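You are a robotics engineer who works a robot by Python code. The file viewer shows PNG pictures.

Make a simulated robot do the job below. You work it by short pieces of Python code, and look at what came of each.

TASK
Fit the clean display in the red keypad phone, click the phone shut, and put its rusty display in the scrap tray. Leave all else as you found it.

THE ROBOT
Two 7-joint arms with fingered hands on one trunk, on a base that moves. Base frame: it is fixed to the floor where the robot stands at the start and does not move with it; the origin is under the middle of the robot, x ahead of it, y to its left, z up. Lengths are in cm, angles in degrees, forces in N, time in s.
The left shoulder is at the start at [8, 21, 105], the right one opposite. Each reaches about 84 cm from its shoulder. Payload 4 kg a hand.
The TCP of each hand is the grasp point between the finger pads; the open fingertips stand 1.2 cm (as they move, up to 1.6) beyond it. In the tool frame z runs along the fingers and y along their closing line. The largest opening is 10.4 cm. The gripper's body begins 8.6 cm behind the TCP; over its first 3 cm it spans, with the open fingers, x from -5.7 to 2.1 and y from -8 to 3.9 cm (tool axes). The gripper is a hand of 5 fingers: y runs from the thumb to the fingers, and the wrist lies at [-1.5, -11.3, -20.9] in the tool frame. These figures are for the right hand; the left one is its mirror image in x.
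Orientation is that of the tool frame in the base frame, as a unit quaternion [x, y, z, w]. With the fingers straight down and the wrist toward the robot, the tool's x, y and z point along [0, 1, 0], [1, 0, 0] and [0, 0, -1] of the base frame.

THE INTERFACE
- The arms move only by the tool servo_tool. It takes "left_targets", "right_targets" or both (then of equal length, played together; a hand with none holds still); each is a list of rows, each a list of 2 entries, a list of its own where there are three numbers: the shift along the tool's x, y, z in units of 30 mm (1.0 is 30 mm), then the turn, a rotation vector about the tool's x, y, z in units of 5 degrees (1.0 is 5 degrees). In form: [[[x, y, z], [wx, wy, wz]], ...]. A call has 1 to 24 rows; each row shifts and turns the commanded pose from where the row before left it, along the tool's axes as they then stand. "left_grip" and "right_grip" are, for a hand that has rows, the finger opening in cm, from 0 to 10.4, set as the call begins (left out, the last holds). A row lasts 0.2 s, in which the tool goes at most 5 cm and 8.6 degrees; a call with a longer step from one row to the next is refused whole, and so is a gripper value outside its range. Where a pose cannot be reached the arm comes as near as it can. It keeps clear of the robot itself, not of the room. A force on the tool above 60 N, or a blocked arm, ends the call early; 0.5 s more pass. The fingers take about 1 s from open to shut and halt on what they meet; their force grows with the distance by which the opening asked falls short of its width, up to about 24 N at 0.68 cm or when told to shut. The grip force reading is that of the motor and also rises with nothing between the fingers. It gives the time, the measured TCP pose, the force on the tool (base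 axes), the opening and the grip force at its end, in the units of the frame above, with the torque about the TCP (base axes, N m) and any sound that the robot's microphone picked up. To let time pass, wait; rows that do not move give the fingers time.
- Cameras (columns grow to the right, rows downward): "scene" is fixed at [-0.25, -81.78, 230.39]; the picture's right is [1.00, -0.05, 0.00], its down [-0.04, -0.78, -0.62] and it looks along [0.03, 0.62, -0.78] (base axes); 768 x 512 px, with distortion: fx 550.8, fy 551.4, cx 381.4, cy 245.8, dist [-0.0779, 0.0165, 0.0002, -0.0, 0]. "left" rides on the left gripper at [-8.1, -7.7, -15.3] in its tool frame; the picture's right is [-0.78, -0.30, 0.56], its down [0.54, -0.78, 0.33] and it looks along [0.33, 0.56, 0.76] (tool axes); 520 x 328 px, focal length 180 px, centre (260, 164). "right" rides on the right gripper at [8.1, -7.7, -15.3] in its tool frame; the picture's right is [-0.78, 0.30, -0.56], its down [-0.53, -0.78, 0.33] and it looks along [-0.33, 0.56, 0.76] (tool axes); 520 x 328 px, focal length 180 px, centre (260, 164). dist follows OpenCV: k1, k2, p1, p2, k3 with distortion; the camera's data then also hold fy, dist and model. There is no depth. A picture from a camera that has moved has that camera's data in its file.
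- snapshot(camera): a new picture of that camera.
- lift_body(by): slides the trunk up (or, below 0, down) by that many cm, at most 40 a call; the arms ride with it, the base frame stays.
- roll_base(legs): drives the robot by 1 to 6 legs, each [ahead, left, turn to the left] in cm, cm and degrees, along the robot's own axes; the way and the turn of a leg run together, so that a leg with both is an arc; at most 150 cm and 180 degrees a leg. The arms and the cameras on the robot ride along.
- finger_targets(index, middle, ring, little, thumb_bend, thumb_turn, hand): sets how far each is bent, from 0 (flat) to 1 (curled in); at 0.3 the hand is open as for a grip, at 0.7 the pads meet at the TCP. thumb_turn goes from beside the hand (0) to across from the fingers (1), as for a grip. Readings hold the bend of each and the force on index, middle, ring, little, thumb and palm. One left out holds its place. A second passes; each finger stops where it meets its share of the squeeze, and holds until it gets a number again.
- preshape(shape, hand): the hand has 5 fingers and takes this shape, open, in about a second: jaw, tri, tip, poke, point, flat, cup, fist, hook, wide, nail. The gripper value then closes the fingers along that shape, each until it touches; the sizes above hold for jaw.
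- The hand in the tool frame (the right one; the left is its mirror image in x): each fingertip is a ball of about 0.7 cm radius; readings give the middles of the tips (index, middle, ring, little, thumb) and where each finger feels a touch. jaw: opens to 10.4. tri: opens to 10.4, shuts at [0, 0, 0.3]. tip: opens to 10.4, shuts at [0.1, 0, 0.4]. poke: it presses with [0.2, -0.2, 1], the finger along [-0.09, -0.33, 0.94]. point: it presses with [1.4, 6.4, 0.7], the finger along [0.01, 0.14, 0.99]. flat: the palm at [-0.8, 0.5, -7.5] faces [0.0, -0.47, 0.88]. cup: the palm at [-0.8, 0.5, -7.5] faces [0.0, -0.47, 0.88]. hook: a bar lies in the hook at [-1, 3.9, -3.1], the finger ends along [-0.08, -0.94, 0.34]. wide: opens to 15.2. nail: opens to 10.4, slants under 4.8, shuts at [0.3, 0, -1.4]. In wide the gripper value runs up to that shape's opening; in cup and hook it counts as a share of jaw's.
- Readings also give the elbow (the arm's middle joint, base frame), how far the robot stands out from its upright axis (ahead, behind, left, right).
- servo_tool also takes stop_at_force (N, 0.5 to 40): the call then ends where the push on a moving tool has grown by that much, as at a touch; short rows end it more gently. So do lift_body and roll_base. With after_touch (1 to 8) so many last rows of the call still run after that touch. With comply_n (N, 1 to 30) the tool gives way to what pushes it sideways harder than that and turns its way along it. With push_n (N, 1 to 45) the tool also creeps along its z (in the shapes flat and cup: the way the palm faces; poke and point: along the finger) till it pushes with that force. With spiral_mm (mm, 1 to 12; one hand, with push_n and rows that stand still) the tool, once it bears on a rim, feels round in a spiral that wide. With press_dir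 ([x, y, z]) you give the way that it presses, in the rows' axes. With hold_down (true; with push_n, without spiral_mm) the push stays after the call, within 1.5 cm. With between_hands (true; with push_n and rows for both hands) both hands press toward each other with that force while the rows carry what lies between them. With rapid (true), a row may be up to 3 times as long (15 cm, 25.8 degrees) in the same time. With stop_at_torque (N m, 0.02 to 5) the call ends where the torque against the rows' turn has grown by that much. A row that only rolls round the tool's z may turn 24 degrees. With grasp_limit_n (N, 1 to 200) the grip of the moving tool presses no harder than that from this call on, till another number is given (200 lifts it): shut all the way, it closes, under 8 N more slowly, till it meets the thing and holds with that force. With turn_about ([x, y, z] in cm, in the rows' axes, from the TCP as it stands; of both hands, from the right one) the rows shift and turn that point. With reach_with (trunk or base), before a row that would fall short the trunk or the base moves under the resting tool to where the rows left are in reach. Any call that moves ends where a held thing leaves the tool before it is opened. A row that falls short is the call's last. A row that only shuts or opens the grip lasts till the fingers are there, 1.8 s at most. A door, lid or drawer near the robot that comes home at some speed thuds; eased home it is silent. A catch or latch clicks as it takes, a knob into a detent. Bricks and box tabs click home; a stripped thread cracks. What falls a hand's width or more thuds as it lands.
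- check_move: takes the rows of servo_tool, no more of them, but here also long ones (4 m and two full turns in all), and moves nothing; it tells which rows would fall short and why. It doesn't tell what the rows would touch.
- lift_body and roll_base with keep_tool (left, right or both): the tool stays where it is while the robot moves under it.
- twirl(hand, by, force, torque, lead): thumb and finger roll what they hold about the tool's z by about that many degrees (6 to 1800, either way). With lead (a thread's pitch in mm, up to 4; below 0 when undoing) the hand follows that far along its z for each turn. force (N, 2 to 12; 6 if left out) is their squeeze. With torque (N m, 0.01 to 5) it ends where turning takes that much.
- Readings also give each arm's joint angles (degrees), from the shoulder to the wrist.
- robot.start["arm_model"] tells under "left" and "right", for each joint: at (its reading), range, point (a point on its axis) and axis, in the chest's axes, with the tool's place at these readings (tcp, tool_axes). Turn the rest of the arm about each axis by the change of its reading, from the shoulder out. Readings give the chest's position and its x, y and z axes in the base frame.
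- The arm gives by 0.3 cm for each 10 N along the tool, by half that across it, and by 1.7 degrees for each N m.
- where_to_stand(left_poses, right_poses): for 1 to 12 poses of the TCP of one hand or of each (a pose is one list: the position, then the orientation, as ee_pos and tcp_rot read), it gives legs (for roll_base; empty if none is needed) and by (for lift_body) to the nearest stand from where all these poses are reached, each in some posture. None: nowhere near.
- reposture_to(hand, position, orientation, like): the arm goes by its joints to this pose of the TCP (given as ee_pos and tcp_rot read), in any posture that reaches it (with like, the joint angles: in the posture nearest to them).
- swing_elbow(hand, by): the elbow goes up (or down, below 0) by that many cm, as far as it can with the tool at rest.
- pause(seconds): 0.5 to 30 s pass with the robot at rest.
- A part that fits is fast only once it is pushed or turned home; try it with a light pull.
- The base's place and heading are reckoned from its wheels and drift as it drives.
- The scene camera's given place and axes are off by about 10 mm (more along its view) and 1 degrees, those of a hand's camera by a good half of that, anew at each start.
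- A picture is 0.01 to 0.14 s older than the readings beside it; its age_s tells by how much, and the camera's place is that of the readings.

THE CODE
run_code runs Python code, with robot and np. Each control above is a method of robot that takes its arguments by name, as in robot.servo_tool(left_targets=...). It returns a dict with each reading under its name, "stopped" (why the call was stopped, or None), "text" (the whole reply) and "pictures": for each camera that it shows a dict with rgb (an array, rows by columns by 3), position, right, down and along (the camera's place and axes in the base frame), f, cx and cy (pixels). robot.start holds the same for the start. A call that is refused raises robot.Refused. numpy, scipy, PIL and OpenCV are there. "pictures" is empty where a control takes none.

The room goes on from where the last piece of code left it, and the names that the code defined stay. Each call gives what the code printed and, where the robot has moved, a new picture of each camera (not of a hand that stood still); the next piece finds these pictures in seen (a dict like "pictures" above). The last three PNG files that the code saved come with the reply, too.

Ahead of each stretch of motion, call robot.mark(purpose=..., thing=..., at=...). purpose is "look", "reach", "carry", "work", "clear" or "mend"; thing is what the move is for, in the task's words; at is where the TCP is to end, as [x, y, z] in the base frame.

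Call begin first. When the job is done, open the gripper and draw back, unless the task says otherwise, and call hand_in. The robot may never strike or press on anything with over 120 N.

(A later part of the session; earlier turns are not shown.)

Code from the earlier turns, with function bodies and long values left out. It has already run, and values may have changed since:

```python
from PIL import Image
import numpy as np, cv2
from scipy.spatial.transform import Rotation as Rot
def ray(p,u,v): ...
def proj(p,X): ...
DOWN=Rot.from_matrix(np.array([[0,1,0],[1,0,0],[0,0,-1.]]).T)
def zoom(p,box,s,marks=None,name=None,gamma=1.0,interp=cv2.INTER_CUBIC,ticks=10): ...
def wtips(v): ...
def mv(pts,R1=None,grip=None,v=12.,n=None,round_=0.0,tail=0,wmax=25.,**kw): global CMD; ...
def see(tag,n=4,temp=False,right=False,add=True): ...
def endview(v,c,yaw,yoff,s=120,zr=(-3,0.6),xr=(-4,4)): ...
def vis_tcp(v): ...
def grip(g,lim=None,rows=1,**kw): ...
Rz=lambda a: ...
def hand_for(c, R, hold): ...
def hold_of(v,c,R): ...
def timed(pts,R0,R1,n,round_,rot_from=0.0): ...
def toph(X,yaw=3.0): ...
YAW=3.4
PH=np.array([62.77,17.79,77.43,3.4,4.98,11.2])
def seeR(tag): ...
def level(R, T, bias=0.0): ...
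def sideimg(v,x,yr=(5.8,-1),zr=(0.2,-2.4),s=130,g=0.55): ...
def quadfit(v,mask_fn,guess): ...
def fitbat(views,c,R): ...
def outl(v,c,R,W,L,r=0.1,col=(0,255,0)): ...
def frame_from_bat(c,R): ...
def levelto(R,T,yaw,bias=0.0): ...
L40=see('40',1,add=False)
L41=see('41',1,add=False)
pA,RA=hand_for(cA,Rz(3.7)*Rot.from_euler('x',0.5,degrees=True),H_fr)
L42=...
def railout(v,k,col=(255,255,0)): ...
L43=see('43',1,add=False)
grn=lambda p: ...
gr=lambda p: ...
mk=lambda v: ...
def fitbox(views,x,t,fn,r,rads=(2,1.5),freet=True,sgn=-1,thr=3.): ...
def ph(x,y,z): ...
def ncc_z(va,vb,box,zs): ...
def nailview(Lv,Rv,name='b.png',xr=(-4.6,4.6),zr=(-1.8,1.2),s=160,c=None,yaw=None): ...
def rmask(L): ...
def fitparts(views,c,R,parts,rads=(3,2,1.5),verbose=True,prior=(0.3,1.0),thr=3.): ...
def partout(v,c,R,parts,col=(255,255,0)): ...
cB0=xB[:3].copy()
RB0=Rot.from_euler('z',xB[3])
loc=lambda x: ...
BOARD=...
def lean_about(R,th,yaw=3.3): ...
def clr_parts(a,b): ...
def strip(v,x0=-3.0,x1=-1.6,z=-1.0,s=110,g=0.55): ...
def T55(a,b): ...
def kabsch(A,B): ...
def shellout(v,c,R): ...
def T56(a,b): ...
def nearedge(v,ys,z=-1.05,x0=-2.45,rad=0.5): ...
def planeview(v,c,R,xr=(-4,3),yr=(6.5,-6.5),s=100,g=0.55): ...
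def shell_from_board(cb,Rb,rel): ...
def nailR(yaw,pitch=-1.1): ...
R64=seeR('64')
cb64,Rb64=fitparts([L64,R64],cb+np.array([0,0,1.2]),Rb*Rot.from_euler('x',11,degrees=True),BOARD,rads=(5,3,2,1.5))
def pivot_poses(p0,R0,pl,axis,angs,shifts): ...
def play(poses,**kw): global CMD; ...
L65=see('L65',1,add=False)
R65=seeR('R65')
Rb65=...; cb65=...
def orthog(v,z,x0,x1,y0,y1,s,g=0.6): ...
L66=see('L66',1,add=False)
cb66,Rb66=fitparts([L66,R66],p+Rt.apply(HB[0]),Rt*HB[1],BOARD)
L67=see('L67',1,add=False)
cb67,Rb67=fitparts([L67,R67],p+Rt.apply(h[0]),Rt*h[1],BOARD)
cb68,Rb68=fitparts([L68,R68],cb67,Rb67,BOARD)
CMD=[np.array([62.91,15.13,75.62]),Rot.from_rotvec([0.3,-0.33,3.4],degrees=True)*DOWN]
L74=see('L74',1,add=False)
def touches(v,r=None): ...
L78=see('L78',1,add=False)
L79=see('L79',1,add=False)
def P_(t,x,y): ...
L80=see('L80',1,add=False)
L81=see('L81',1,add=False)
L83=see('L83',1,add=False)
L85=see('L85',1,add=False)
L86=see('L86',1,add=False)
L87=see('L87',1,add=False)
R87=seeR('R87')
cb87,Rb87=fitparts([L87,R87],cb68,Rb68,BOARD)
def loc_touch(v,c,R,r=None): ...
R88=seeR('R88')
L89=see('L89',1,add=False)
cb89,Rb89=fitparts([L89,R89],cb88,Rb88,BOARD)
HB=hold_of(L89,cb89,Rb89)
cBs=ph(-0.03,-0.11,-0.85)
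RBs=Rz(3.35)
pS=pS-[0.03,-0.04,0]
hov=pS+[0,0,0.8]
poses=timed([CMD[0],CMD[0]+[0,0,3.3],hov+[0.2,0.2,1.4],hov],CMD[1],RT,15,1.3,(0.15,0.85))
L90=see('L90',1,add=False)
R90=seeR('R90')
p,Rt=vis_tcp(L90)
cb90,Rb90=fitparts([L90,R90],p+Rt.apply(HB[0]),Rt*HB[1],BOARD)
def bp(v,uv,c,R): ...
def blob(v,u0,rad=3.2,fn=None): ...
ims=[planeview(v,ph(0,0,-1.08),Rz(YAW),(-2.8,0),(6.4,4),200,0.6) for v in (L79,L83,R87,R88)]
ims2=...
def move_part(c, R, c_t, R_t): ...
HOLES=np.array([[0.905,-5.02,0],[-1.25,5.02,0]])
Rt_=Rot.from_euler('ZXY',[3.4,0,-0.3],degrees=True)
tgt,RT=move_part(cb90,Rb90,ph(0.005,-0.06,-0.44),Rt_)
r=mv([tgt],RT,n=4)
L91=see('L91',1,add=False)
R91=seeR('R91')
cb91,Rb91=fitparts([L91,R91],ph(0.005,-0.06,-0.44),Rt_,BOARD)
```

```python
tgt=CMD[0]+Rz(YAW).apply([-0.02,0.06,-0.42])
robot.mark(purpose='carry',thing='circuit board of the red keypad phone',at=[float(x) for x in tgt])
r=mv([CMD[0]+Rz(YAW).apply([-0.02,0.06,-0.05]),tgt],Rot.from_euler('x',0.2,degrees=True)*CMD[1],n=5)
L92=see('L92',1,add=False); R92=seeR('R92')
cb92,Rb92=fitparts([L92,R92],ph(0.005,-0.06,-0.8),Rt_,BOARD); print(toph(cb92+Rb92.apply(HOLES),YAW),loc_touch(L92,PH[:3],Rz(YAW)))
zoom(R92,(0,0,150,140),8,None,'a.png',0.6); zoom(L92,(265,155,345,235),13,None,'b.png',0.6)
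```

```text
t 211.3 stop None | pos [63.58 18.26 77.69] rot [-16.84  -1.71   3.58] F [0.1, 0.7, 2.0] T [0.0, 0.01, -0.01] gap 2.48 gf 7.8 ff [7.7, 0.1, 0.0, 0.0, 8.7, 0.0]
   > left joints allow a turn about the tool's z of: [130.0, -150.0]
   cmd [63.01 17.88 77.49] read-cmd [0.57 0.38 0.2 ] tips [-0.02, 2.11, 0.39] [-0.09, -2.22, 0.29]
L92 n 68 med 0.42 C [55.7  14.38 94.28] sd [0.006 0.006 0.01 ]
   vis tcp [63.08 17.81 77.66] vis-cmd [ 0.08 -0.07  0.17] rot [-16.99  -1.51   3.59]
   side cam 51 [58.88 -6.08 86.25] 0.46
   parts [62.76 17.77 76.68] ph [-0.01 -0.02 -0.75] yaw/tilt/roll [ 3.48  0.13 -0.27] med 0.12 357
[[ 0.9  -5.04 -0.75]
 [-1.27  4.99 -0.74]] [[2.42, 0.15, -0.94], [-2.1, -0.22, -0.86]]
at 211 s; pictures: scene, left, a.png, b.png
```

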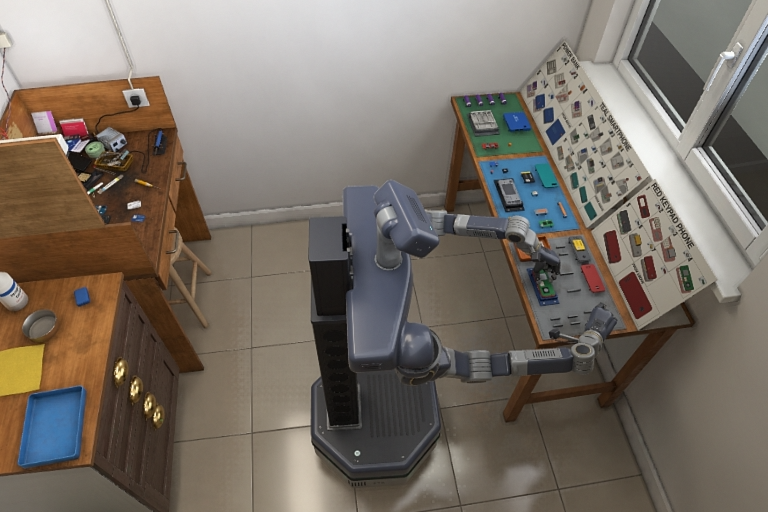

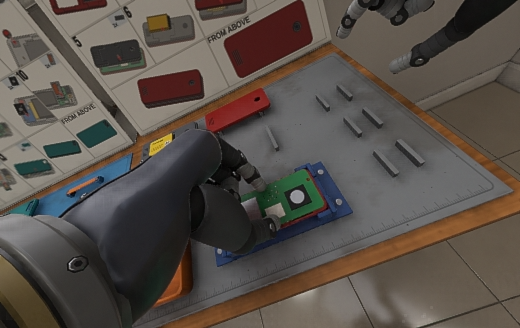

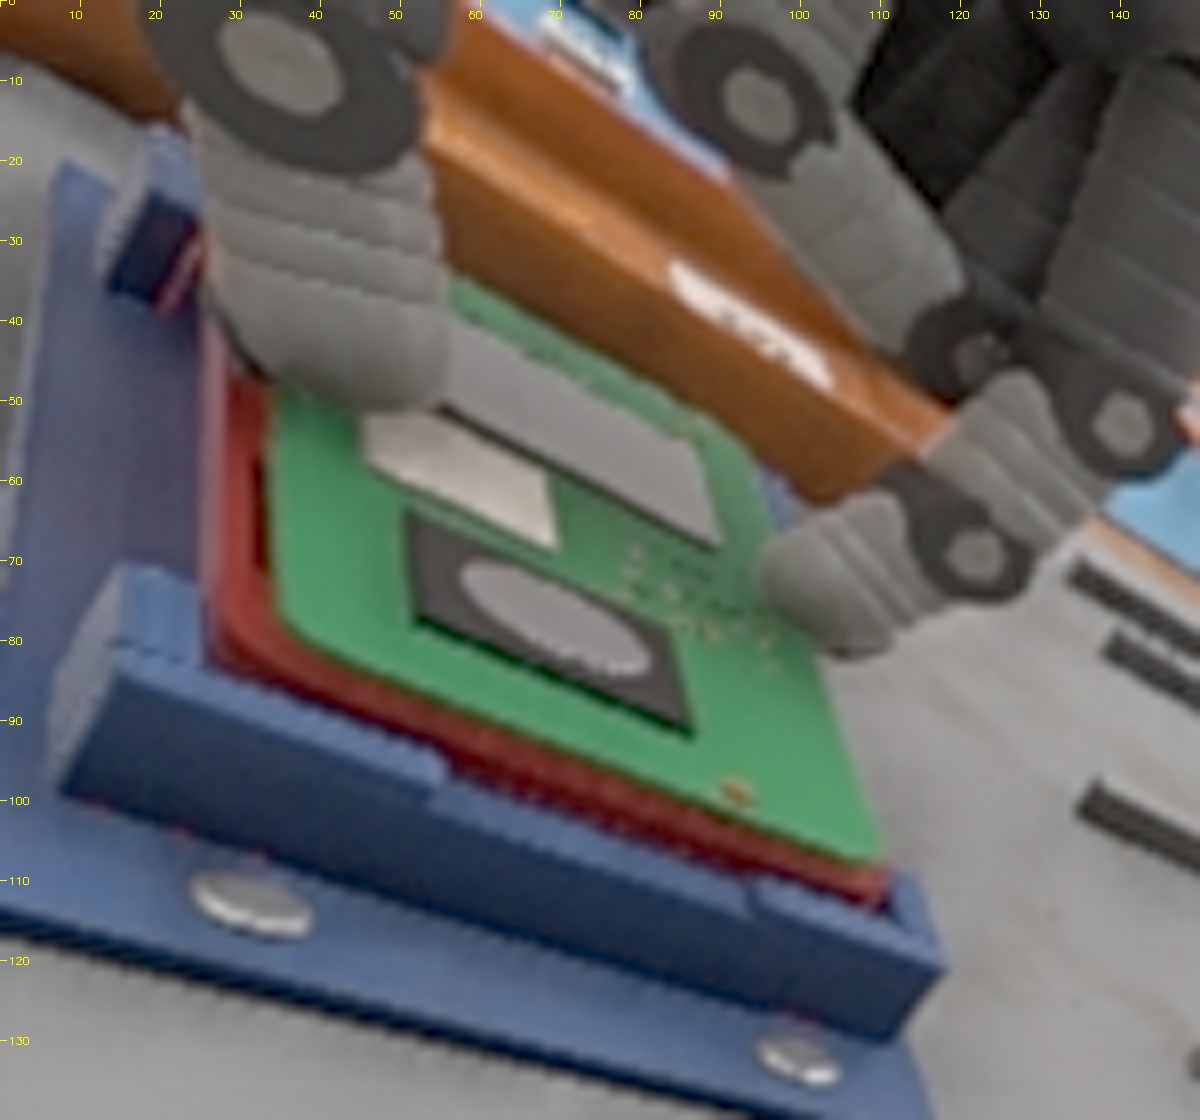

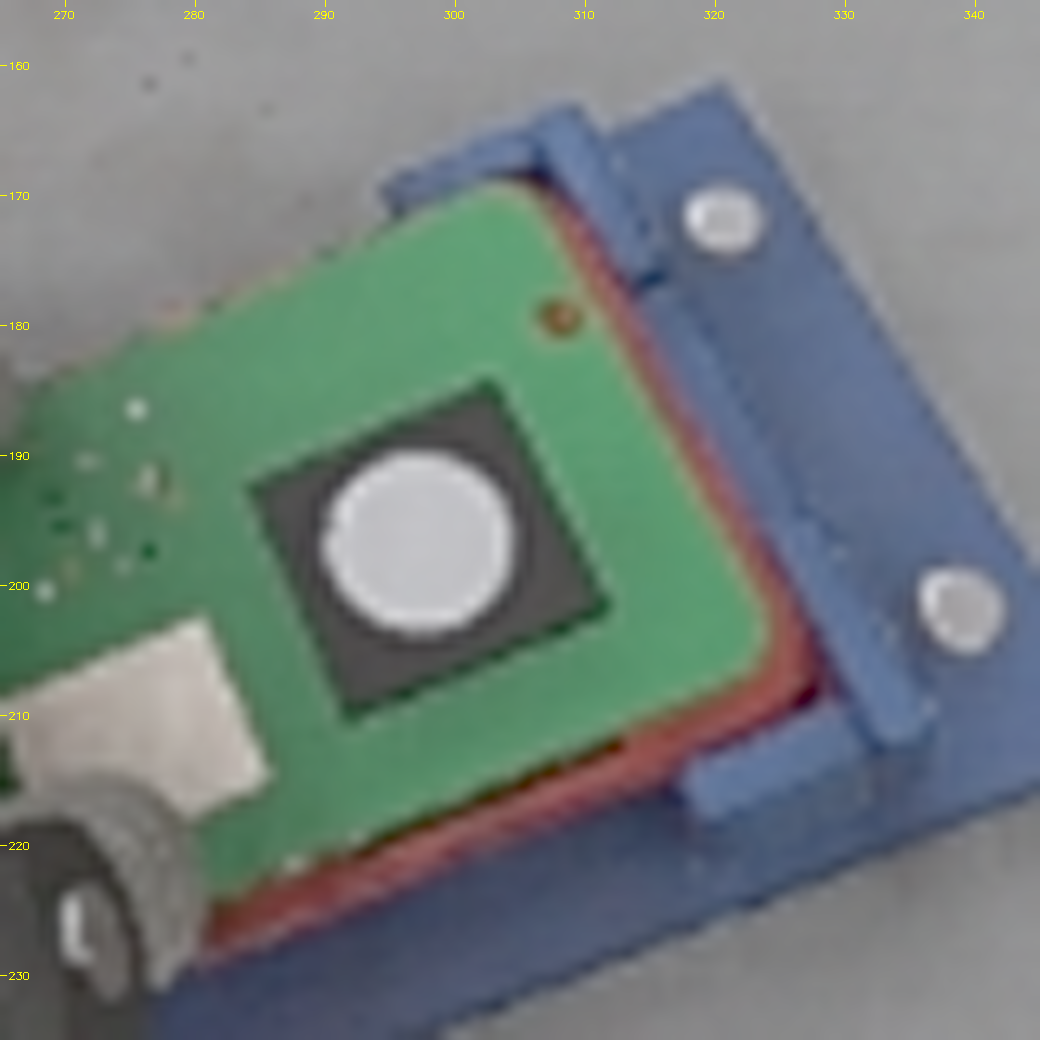

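```python
tgt=CMD[0]+[0,0,-0.75]
robot.mark(purpose='work',thing='circuit board of the red keypad phone',at=[float(x) for x in tgt])
r=mv([tgt],n=5)
L93=see('L93',1,add=False); R93=seeR('R93')
cb93,Rb93=fitparts([L93,R93],ph(0.005,-0.06,-0.8),Rt_,BOARD); print(toph(cb93+Rb93.apply(HOLES),YAW),loc_touch(L93,PH[:3],Rz(YAW)))
zoom(R93,(0,0,150,140),8,None,'a.png',0.6)
```

```text
t 212.5 stop None | pos [63.59 18.33 77.59] rot [-16.84  -1.71   3.58] F [-0.6, 0.6, 16.1] T [0.01, 0.26, -0.12] gap 2.49 gf 7.5 ff [8.4, 0.0, 0.0, 0.0, 31.9, 0.1]
   > left joints allow a turn about the tool's z of: [130.0, -150.0]
   > heard: snap
   cmd [63.01 17.88 76.74] read-cmd [0.58 0.45 0.85] tips [-0.12, 1.98, 0.42] [-0.04, -2.19, 0.29]
L93 n 66 med 0.41 C [55.66 14.4  94.21] sd [0.005 0.006 0.01 ]
   vis tcp [63.06 17.81 77.59] vis-cmd [ 0.05 -0.07  0.85] rot [-17.06  -1.55   3.55]
   side cam 50 [58.81 -6.1  86.27] 0.41
   parts [62.75 17.74 76.63] ph [-0.02 -0.05 -0.8 ] yaw/tilt/roll [ 3.53  0.08 -0.03] med 0.11 361
[[ 0.89 -5.07 -0.81]
 [-1.29  4.97 -0.79]] [[2.44, 0.18, -1.02], [-2.04, -0.14, -1.15]]
at 213 s; pictures: scene, a.png
```

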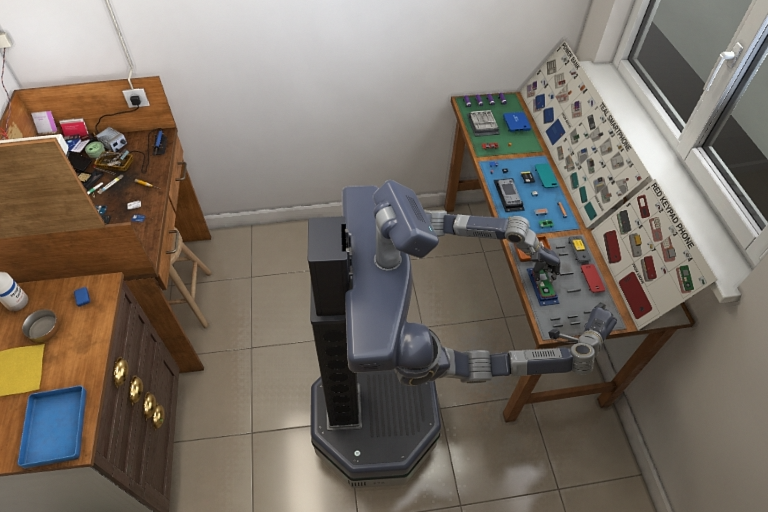

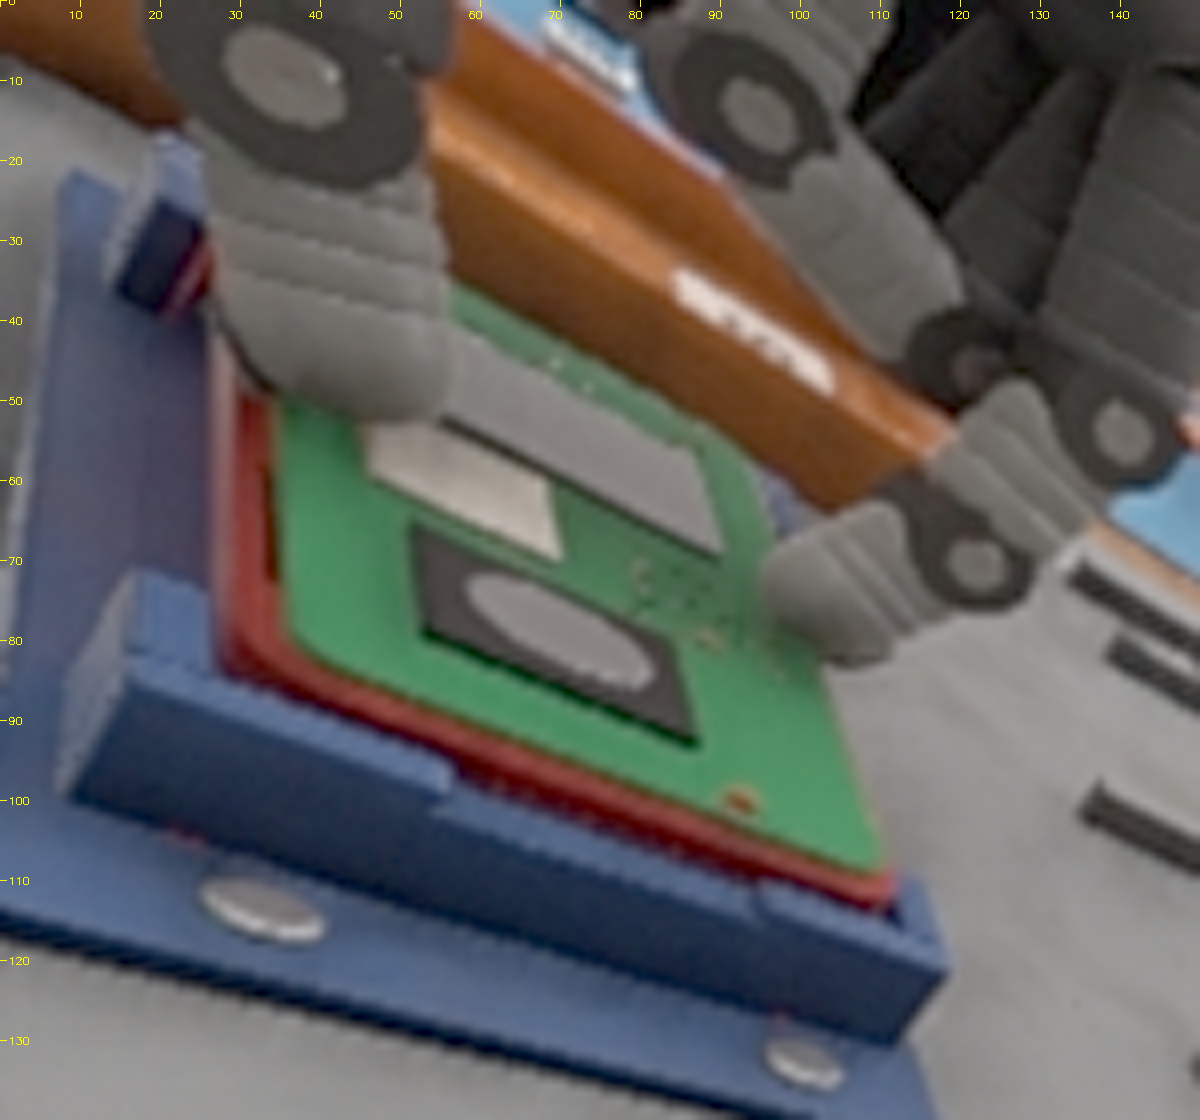

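```python
z0=CMD[0][2]+0.85
tgt=np.array([CMD[0][0],CMD[0][1],z0+0.22])
robot.mark(purpose='work',thing='circuit board of the red keypad phone',at=[float(x) for x in tgt])
r=mv([tgt],n=5)
L94=see('L94',1,add=False); R94=seeR('R94')
cb94,Rb94=fitparts([L94,R94],ph(0.005,-0.06,-0.6),Rt_,BOARD); print(toph(cb94+Rb94.apply(HOLES),YAW),loc_touch(L94,PH[:3],Rz(YAW)))
Image.fromarray(np.vstack([endview(v,PH[:3],YAW,-5.65,150,(-2.2,0),(-3.5,3.5)) for v in (R92,R93,R94)])).save('a.png')
```

```text
t 213.8 stop None | pos [63.59 18.43 77.88] rot [-16.84  -1.55   3.58] F [0.5, -0.5, -0.5] T [0.02, -0.03, 0.01] gap 2.49 gf 7.9 ff [7.7, 0.1, 0.1, 0.0, 13.4, 0.1]
   > left joints allow a turn about the tool's z of: [130.0, -150.0]
   cmd [63.01 17.88 77.81] read-cmd [0.58 0.55 0.07] tips [-0.12, 1.98, 0.42] [-0.04, -2.33, 0.25]
L94 n 69 med 0.42 C [55.75 14.38 94.43] sd [0.006 0.006 0.011]
   vis tcp [63.08 17.82 77.79] vis-cmd [ 0.07 -0.06 -0.02] rot [-16.95  -1.33   3.62]
   side cam 51 [58.9  -6.08 86.24] 0.53
   parts [62.73 17.78 76.81] ph [-0.04 -0.01 -0.62] yaw/tilt/roll [ 3.36 -0.58 -0.21] med 0.12 363
[[ 0.86 -5.03 -0.56]
 [-1.29  5.01 -0.67]] [[2.43, 0.2, -0.81], [-2.17, 0.13, -0.92]]
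at 214 s; pictures: scene, a.png
```

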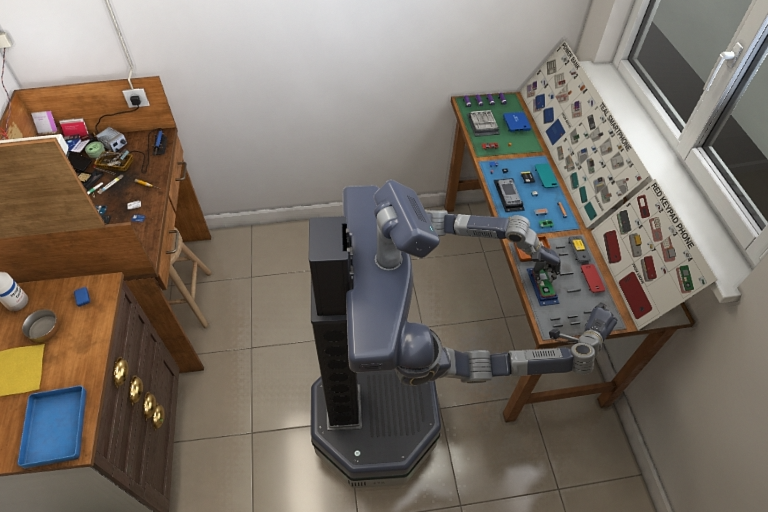

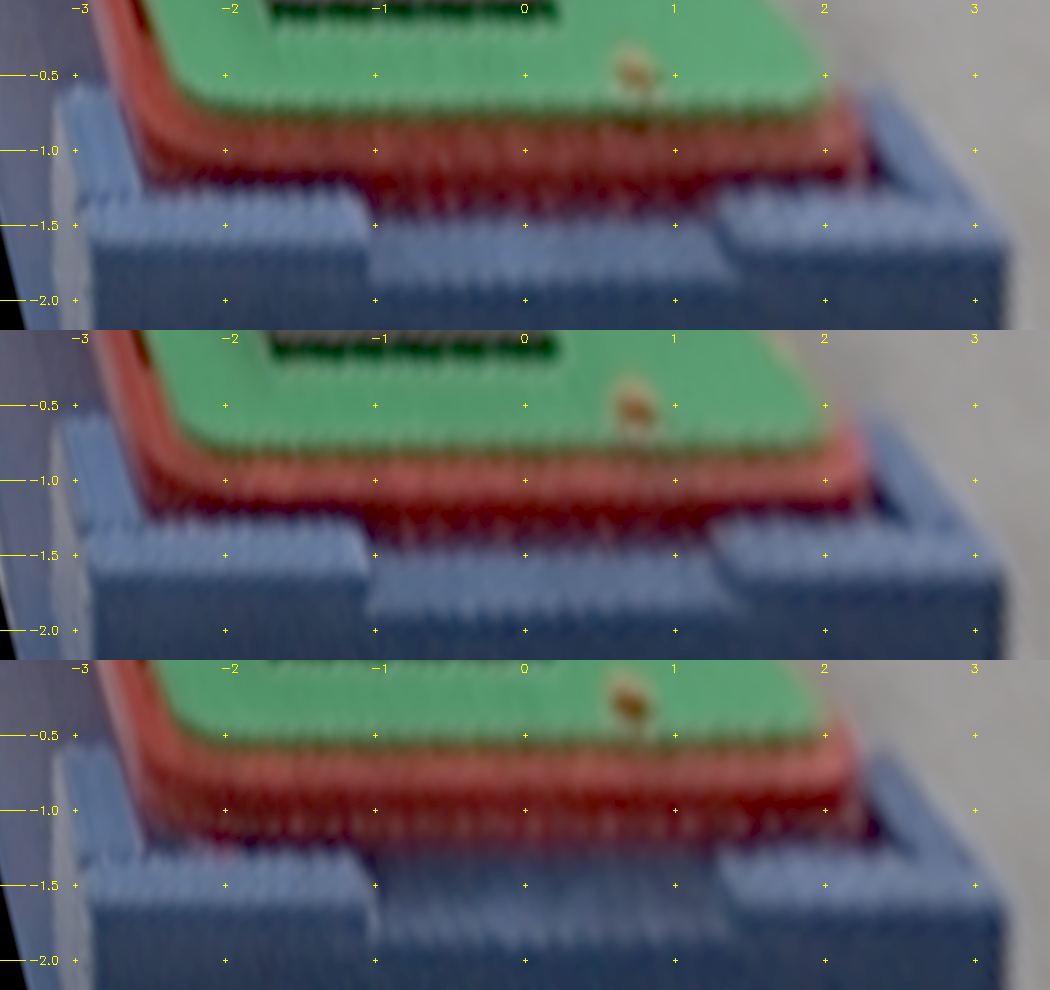

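```python
robot.mark(purpose='work',thing='circuit board of the red keypad phone',at=[float(x) for x in CMD[0]+[0,0,-0.25]])
r=mv([CMD[0]+[0.02,-0.03,-0.25]],n=3)
robot.mark(purpose='clear',thing='circuit board of the red keypad phone',at=[float(x) for x in CMD[0]+[0,0,1]])
r=grip(3.5)
print((RA*DOWN.inv()).as_rotvec(degrees=True))
pF=np.array([79.93,32.6,75.87]); hov=pF+[0,0,1.6]
robot.mark(purpose='reach',thing='inner frame of the red keypad phone',at=[float(x) for x in pF])
poses=timed([CMD[0],CMD[0]+[0,0,3.0],hov+[-0.5,-0.5,2.6],hov],CMD[1],RA,15,2.0,(0.1,0.85))
r=play(poses,left_grip=5.9)
L95=see('L95',1,add=False); R95=seeR('R95')
cb95,Rb95=fitparts([R95],cb93,Rb93,BOARD,prior=(1,10))
zoom(L95,(195,115,355,265),7,None,'b.png',0.6); zoom(R95,(0,0,150,140),8,partout(R95,cb93,Rb93,BOARD),'a.png',0.6)
```

```text
t 214.6 stop None | pos [63.52 18.4  77.59] rot [-16.84  -1.71   3.58] F [-0.3, -0.6, -0.1] T [-0.02, 0.0, 0.0] gap 2.46 gf 8.3 ff [7.4, 0.0, 0.0, 0.1, 12.2, 0.1]
   > left joints allow a turn about the tool's z of: [130.0, -150.0]
   cmd [63.03 17.85 77.56] read-cmd [0.49 0.55 0.03] tips [0.04, 1.95, 0.4] [-0.09, -2.18, 0.26]
t 215.9 stop None | pos [63.5  18.37 77.59] rot [-16.84  -1.71   3.58] F [-0.1, -0.1, -0.6] T [-0.02, 0.01, -0.01] gap 3.43 gf 0.1 ff [0.1, 0.0, 0.0, 0.1, 0.0, 0.0]
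   > left joints allow a turn about the tool's z of: [130.0, -150.0]
   tips [0.06, 2.52, 0.44] [-0.06, -2.65, 0.3]
[-1.3697651  -1.34511307  3.06284423]
t 219.3 stop None | pos [80.38 33.23 77.49] rot [-1.05 -1.38  3.16] F [-0.1, -0.6, 0.0] T [0.01, -0.01, 0.01] gap 5.79 gf 0.1 ff [0.0, 0.0, 0.1, 0.1, 0.0, 0.0]
   > left joints allow a turn about the tool's z of: [20.0, -50.0]
   cmd [79.93 32.6  77.47] read-cmd [0.45 0.63 0.02]
L95 n 14 med 0.3 C [72.88 24.65 92.7 ] sd [0.026 0.048 0.051]
   vis tcp [80.14 32.47 77.58] vis-cmd [ 0.21 -0.13  0.11] rot [-1.12 -1.4   3.12]
   side cam 51 [58.9  -6.07 86.23] 0.49
   parts [62.8  17.83 76.56] ph [ 0.03  0.04 -0.87] yaw/tilt/roll [ 3.75  0.17 -0.51] med 0.17 277
at 219 s; pictures: scene, left, b.png, a.png
```

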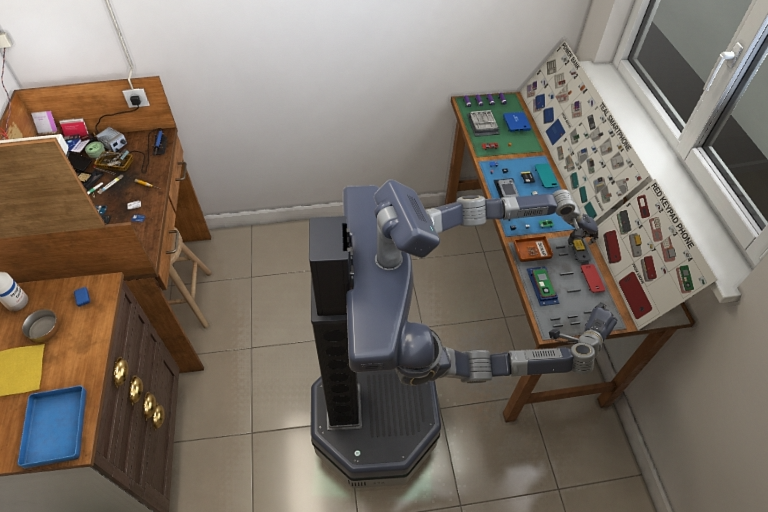

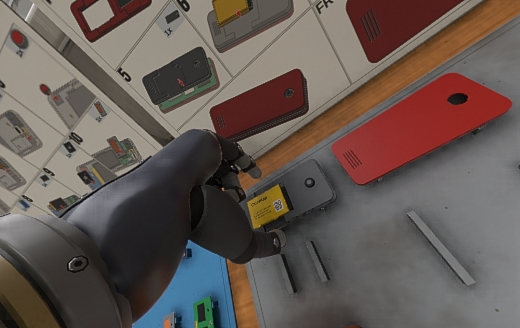

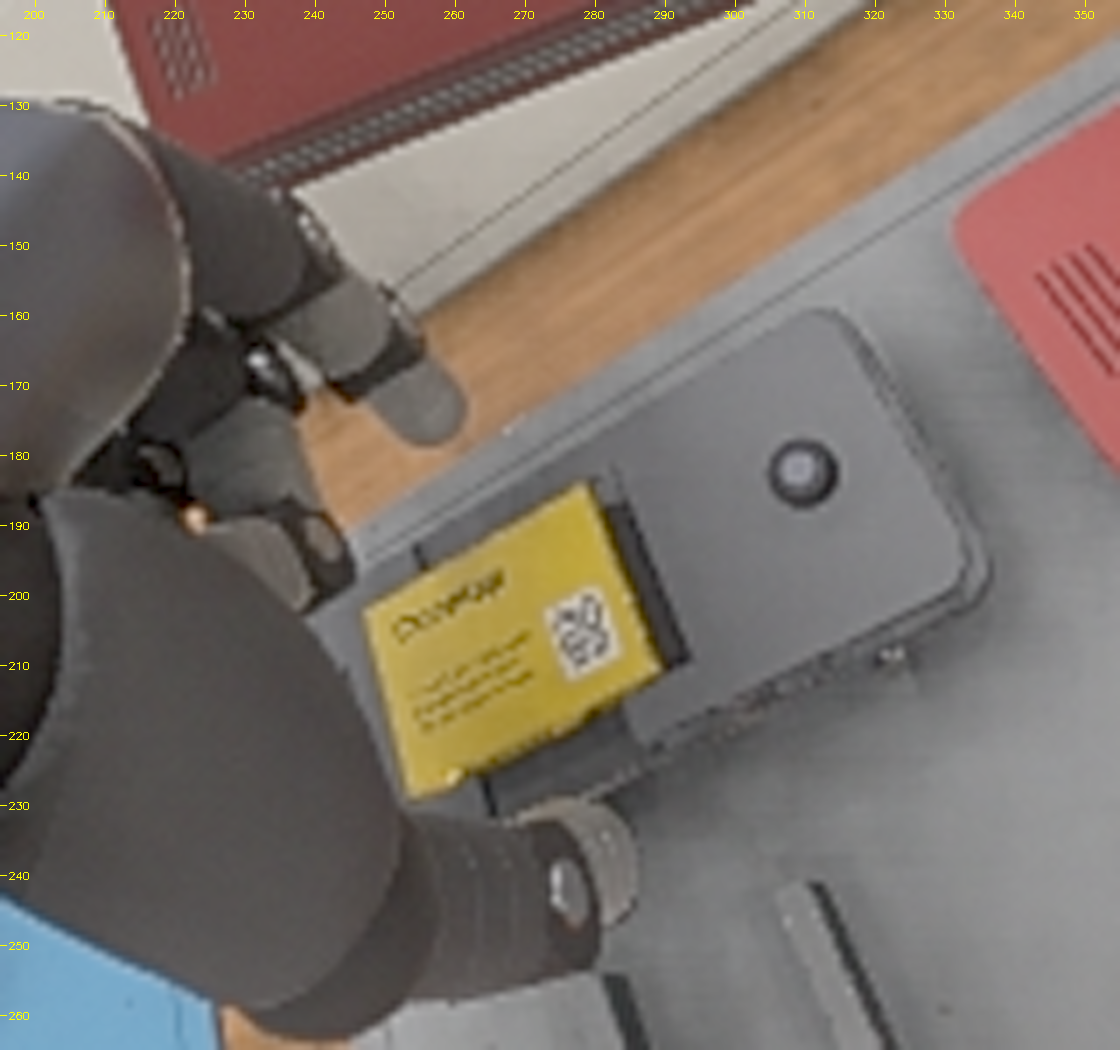

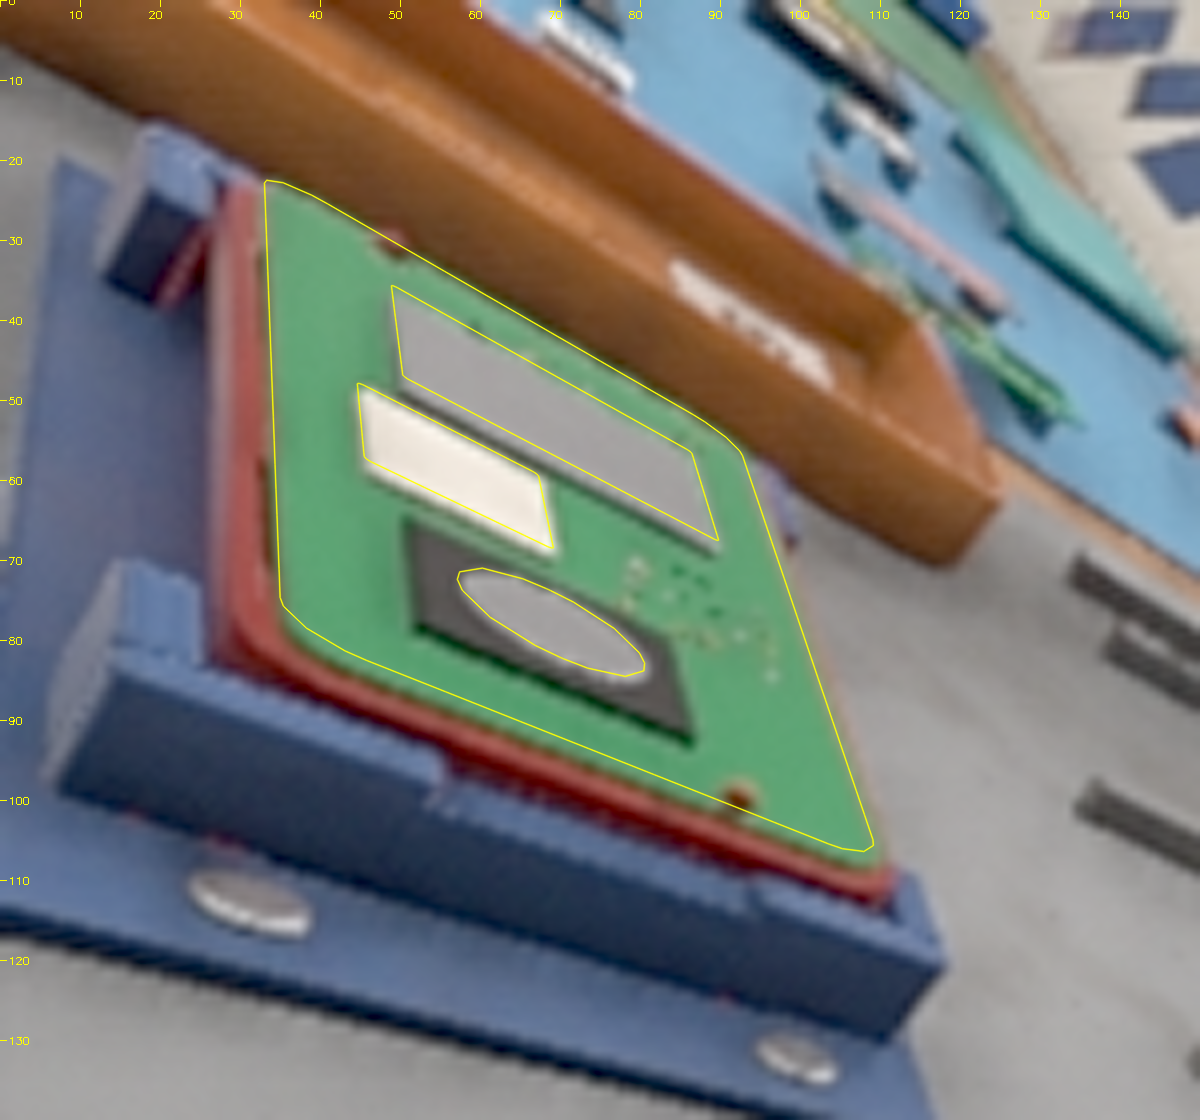

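```python
Rf=Rz(3.7); cf=np.array([80.04,31.8,76.15])
for v in (L43,L95):
    c,R=fitbat([v],cf+Rf.apply([0.02,1.3,-0.19]),Rf); c,R=frame_from_bat(c,R); print(v['tag'],c.round(2),Rf.inv().apply(wtips(v)[[0,4]]-c).round(2).tolist())
c,R=fitbat([L95,R95],cf+Rf.apply([0.02,1.3,-0.19]),Rf); cf95,Rf95=frame_from_bat(c,R); print(cf95.round(2),Rf.inv().apply(wtips(L95)[[0,4]]-cf95).round(2).tolist())
for v in (L41,L42):
    p,Rt=vis_tcp(v); print(v['tag'],p.round(2),v['tips'][[0,4]].tolist())
zoom(L95,(225,135,355,255),9,outl(L95,cf95+Rf95.apply([0,0,-0.6]),Rf95,4.98,11.2,0.65)+outl(L95,cf95+Rf95.apply([0,0,-0.38]),Rf95,4.55,10.75,0.5,(255,255,0)),'b.png',0.6)
zoom(L40,(225,135,355,255),9,None,'a.png',0.6)
```

```text
fit [80.06 33.1  76.09] [2.71 2.29 2.96] med 0.01 22
43 [80.11 31.79 76.23] [[3.06, 0.59, -0.71], [-2.89, 0.63, -0.81]]
   fit [79.84 32.93 76.45] [ 3.26 -0.11  3.41] med 0.07 28
L95 [79.91 31.63 76.64] [[3.88, 0.88, 0.62], [-3.46, 0.87, 0.6]]
   fit [80.13 33.   76.06] [-0.7  -4.52 -6.18] med 0.12 85
[80.08 31.72 76.35] [[3.71, 0.8, 0.92], [-3.64, 0.78, 0.89]]
41 [62.72 18.41 78.21] [[0.04, 2.95, 0.41], [0.05, -3.1, 0.29]]
42 [80.35 32.16 76.58] [[0.04, 2.95, 0.41], [0.0, -3.0, 0.35]]
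at 219 s; pictures: b.png, a.png
```

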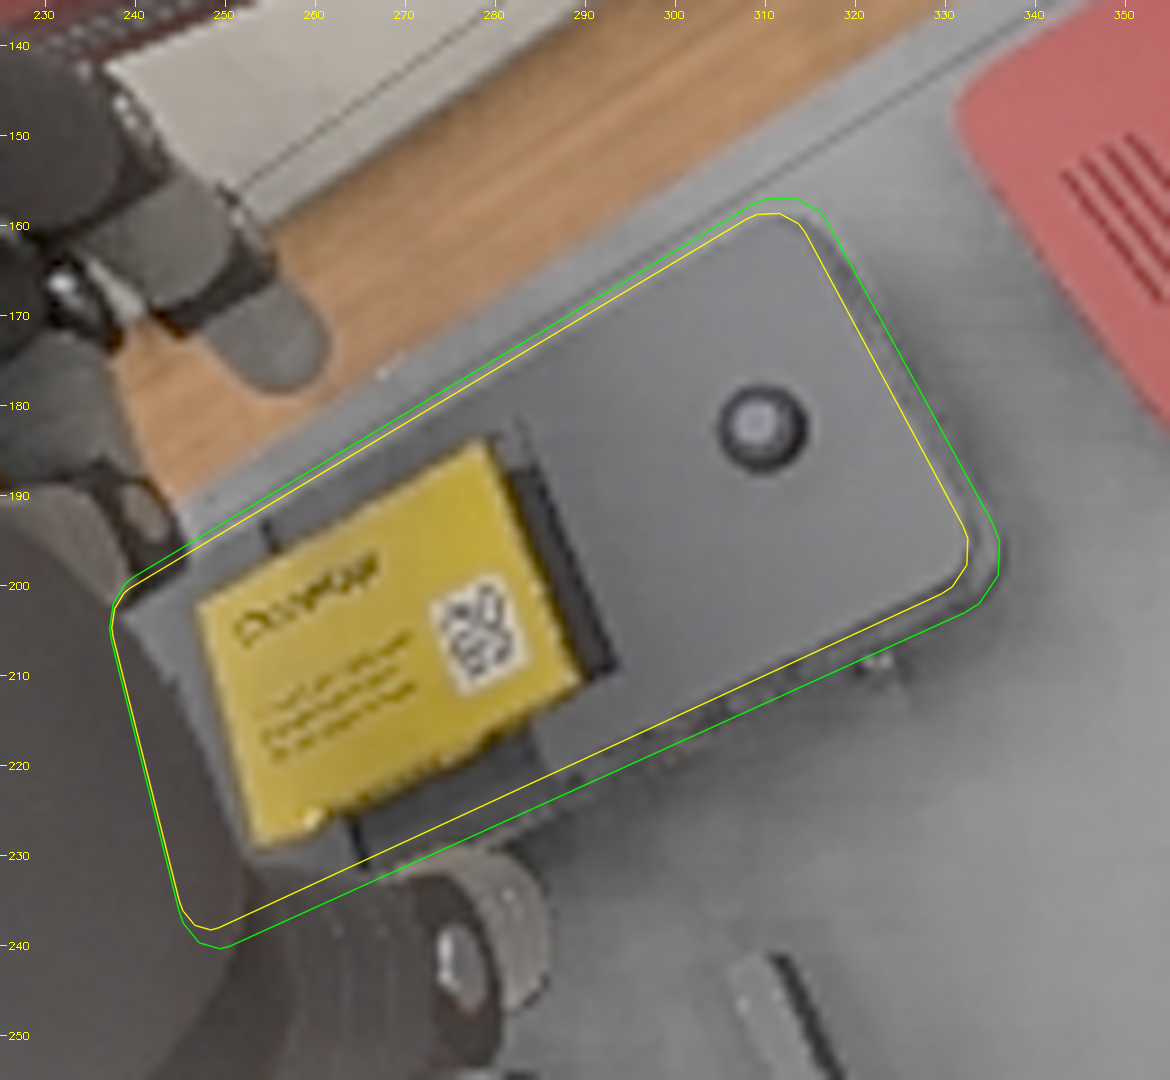

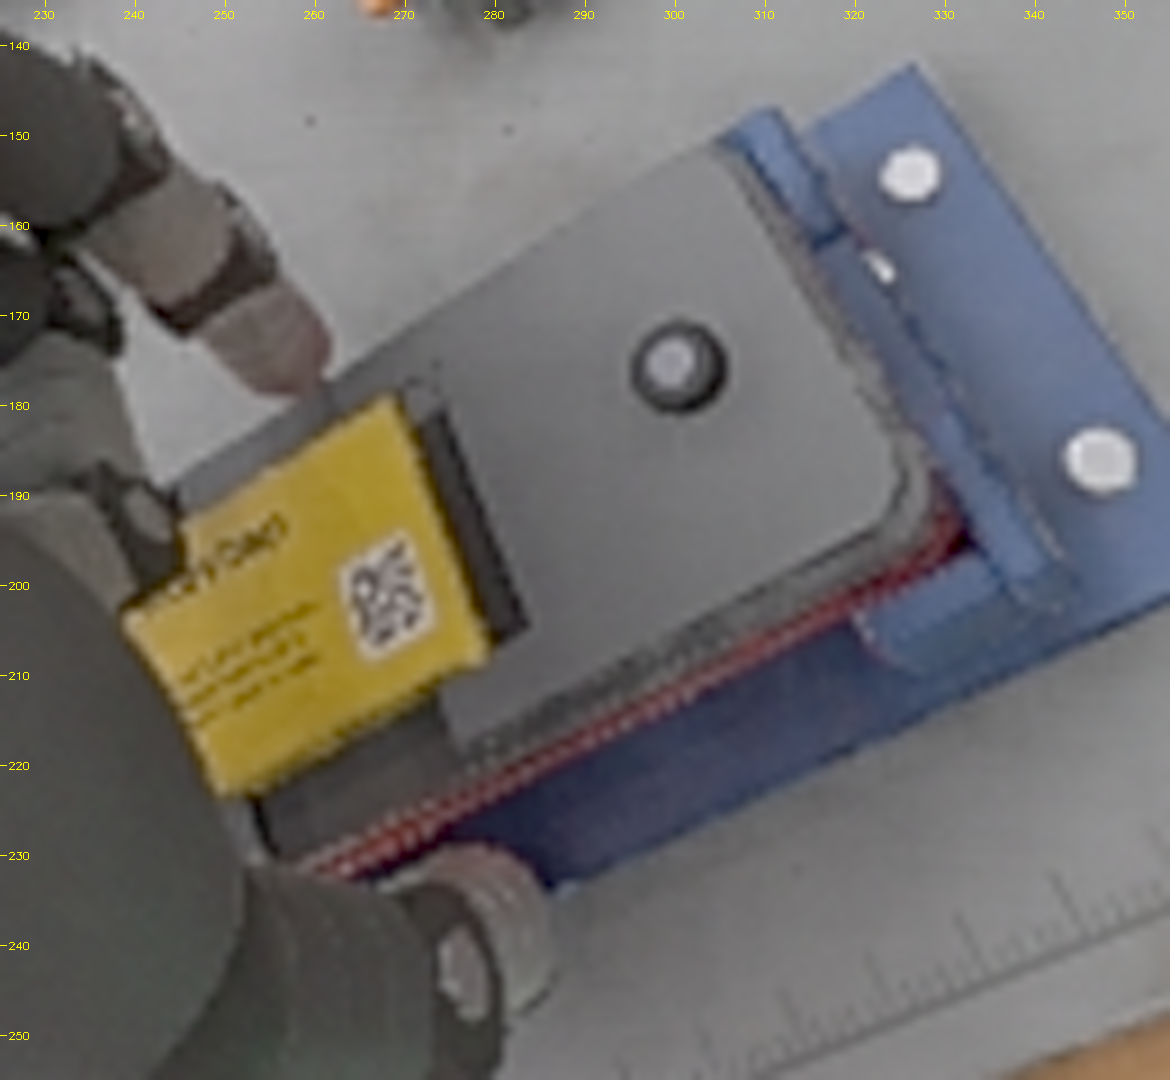

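```python
tgt=pF+[-0.05,-0.12,-0.06]
RT=Rz(0.45)*Rot.from_euler('x',1.0,degrees=True)*RA
robot.mark(purpose='reach',thing='inner frame of the red keypad phone',at=[float(x) for x in tgt])
r=mv([tgt],RT,n=5)
L96=see('L96',1,add=False); R96=seeR('R96')
print(Rf.inv().apply(wtips(L96)[[0,4]]-cf).round(2).tolist())
Image.fromarray(np.hstack([zoom(L43,(225,135,345,255),8,None,None,0.6),zoom(L96,(225,135,345,255),8,outl(L96,cf+[0,0,-0.6],Rf,4.98,11.2,0.65),None,0.6)])).save('a.png')
nailview(L96,R96,'b.png',xr=(-5.5,5.5),zr=(-3.5,2),s=110,c=cf,yaw=3.7)
```

```text
t 220.6 stop None | pos [80.43 33.19 76.1 ] rot [-0.24 -1.38  3.56] F [-0.1, 0.3, 0.7] T [0.02, 0.0, -0.02] gap 5.79 gf 0.1 ff [0.1, 0.0, 0.0, 0.0, 0.0, 0.0]
   > left joints allow a turn about the tool's z of: [20.0, -50.0]
   cmd [79.88 32.48 75.81] read-cmd [0.55 0.71 0.29] tips [0.1, 3.59, 0.4] [0.01, -3.75, 0.25]
L96 n 11 med 0.46 C [72.89 24.28 90.99] sd [0.046 0.063 0.092]
   vis tcp [80.18 32.29 75.98] vis-cmd [ 0.3  -0.19  0.17] rot [-0.47 -1.63  3.31]
   side cam 50 [58.91 -6.06 86.23] 0.48
[[3.77, 0.56, -0.47], [-3.57, 0.52, -0.53]]
   balls [[3.77, 0.56, -0.47], [-3.57, 0.52, -0.53]]
at 221 s; pictures: scene, left, a.png, b.png
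```

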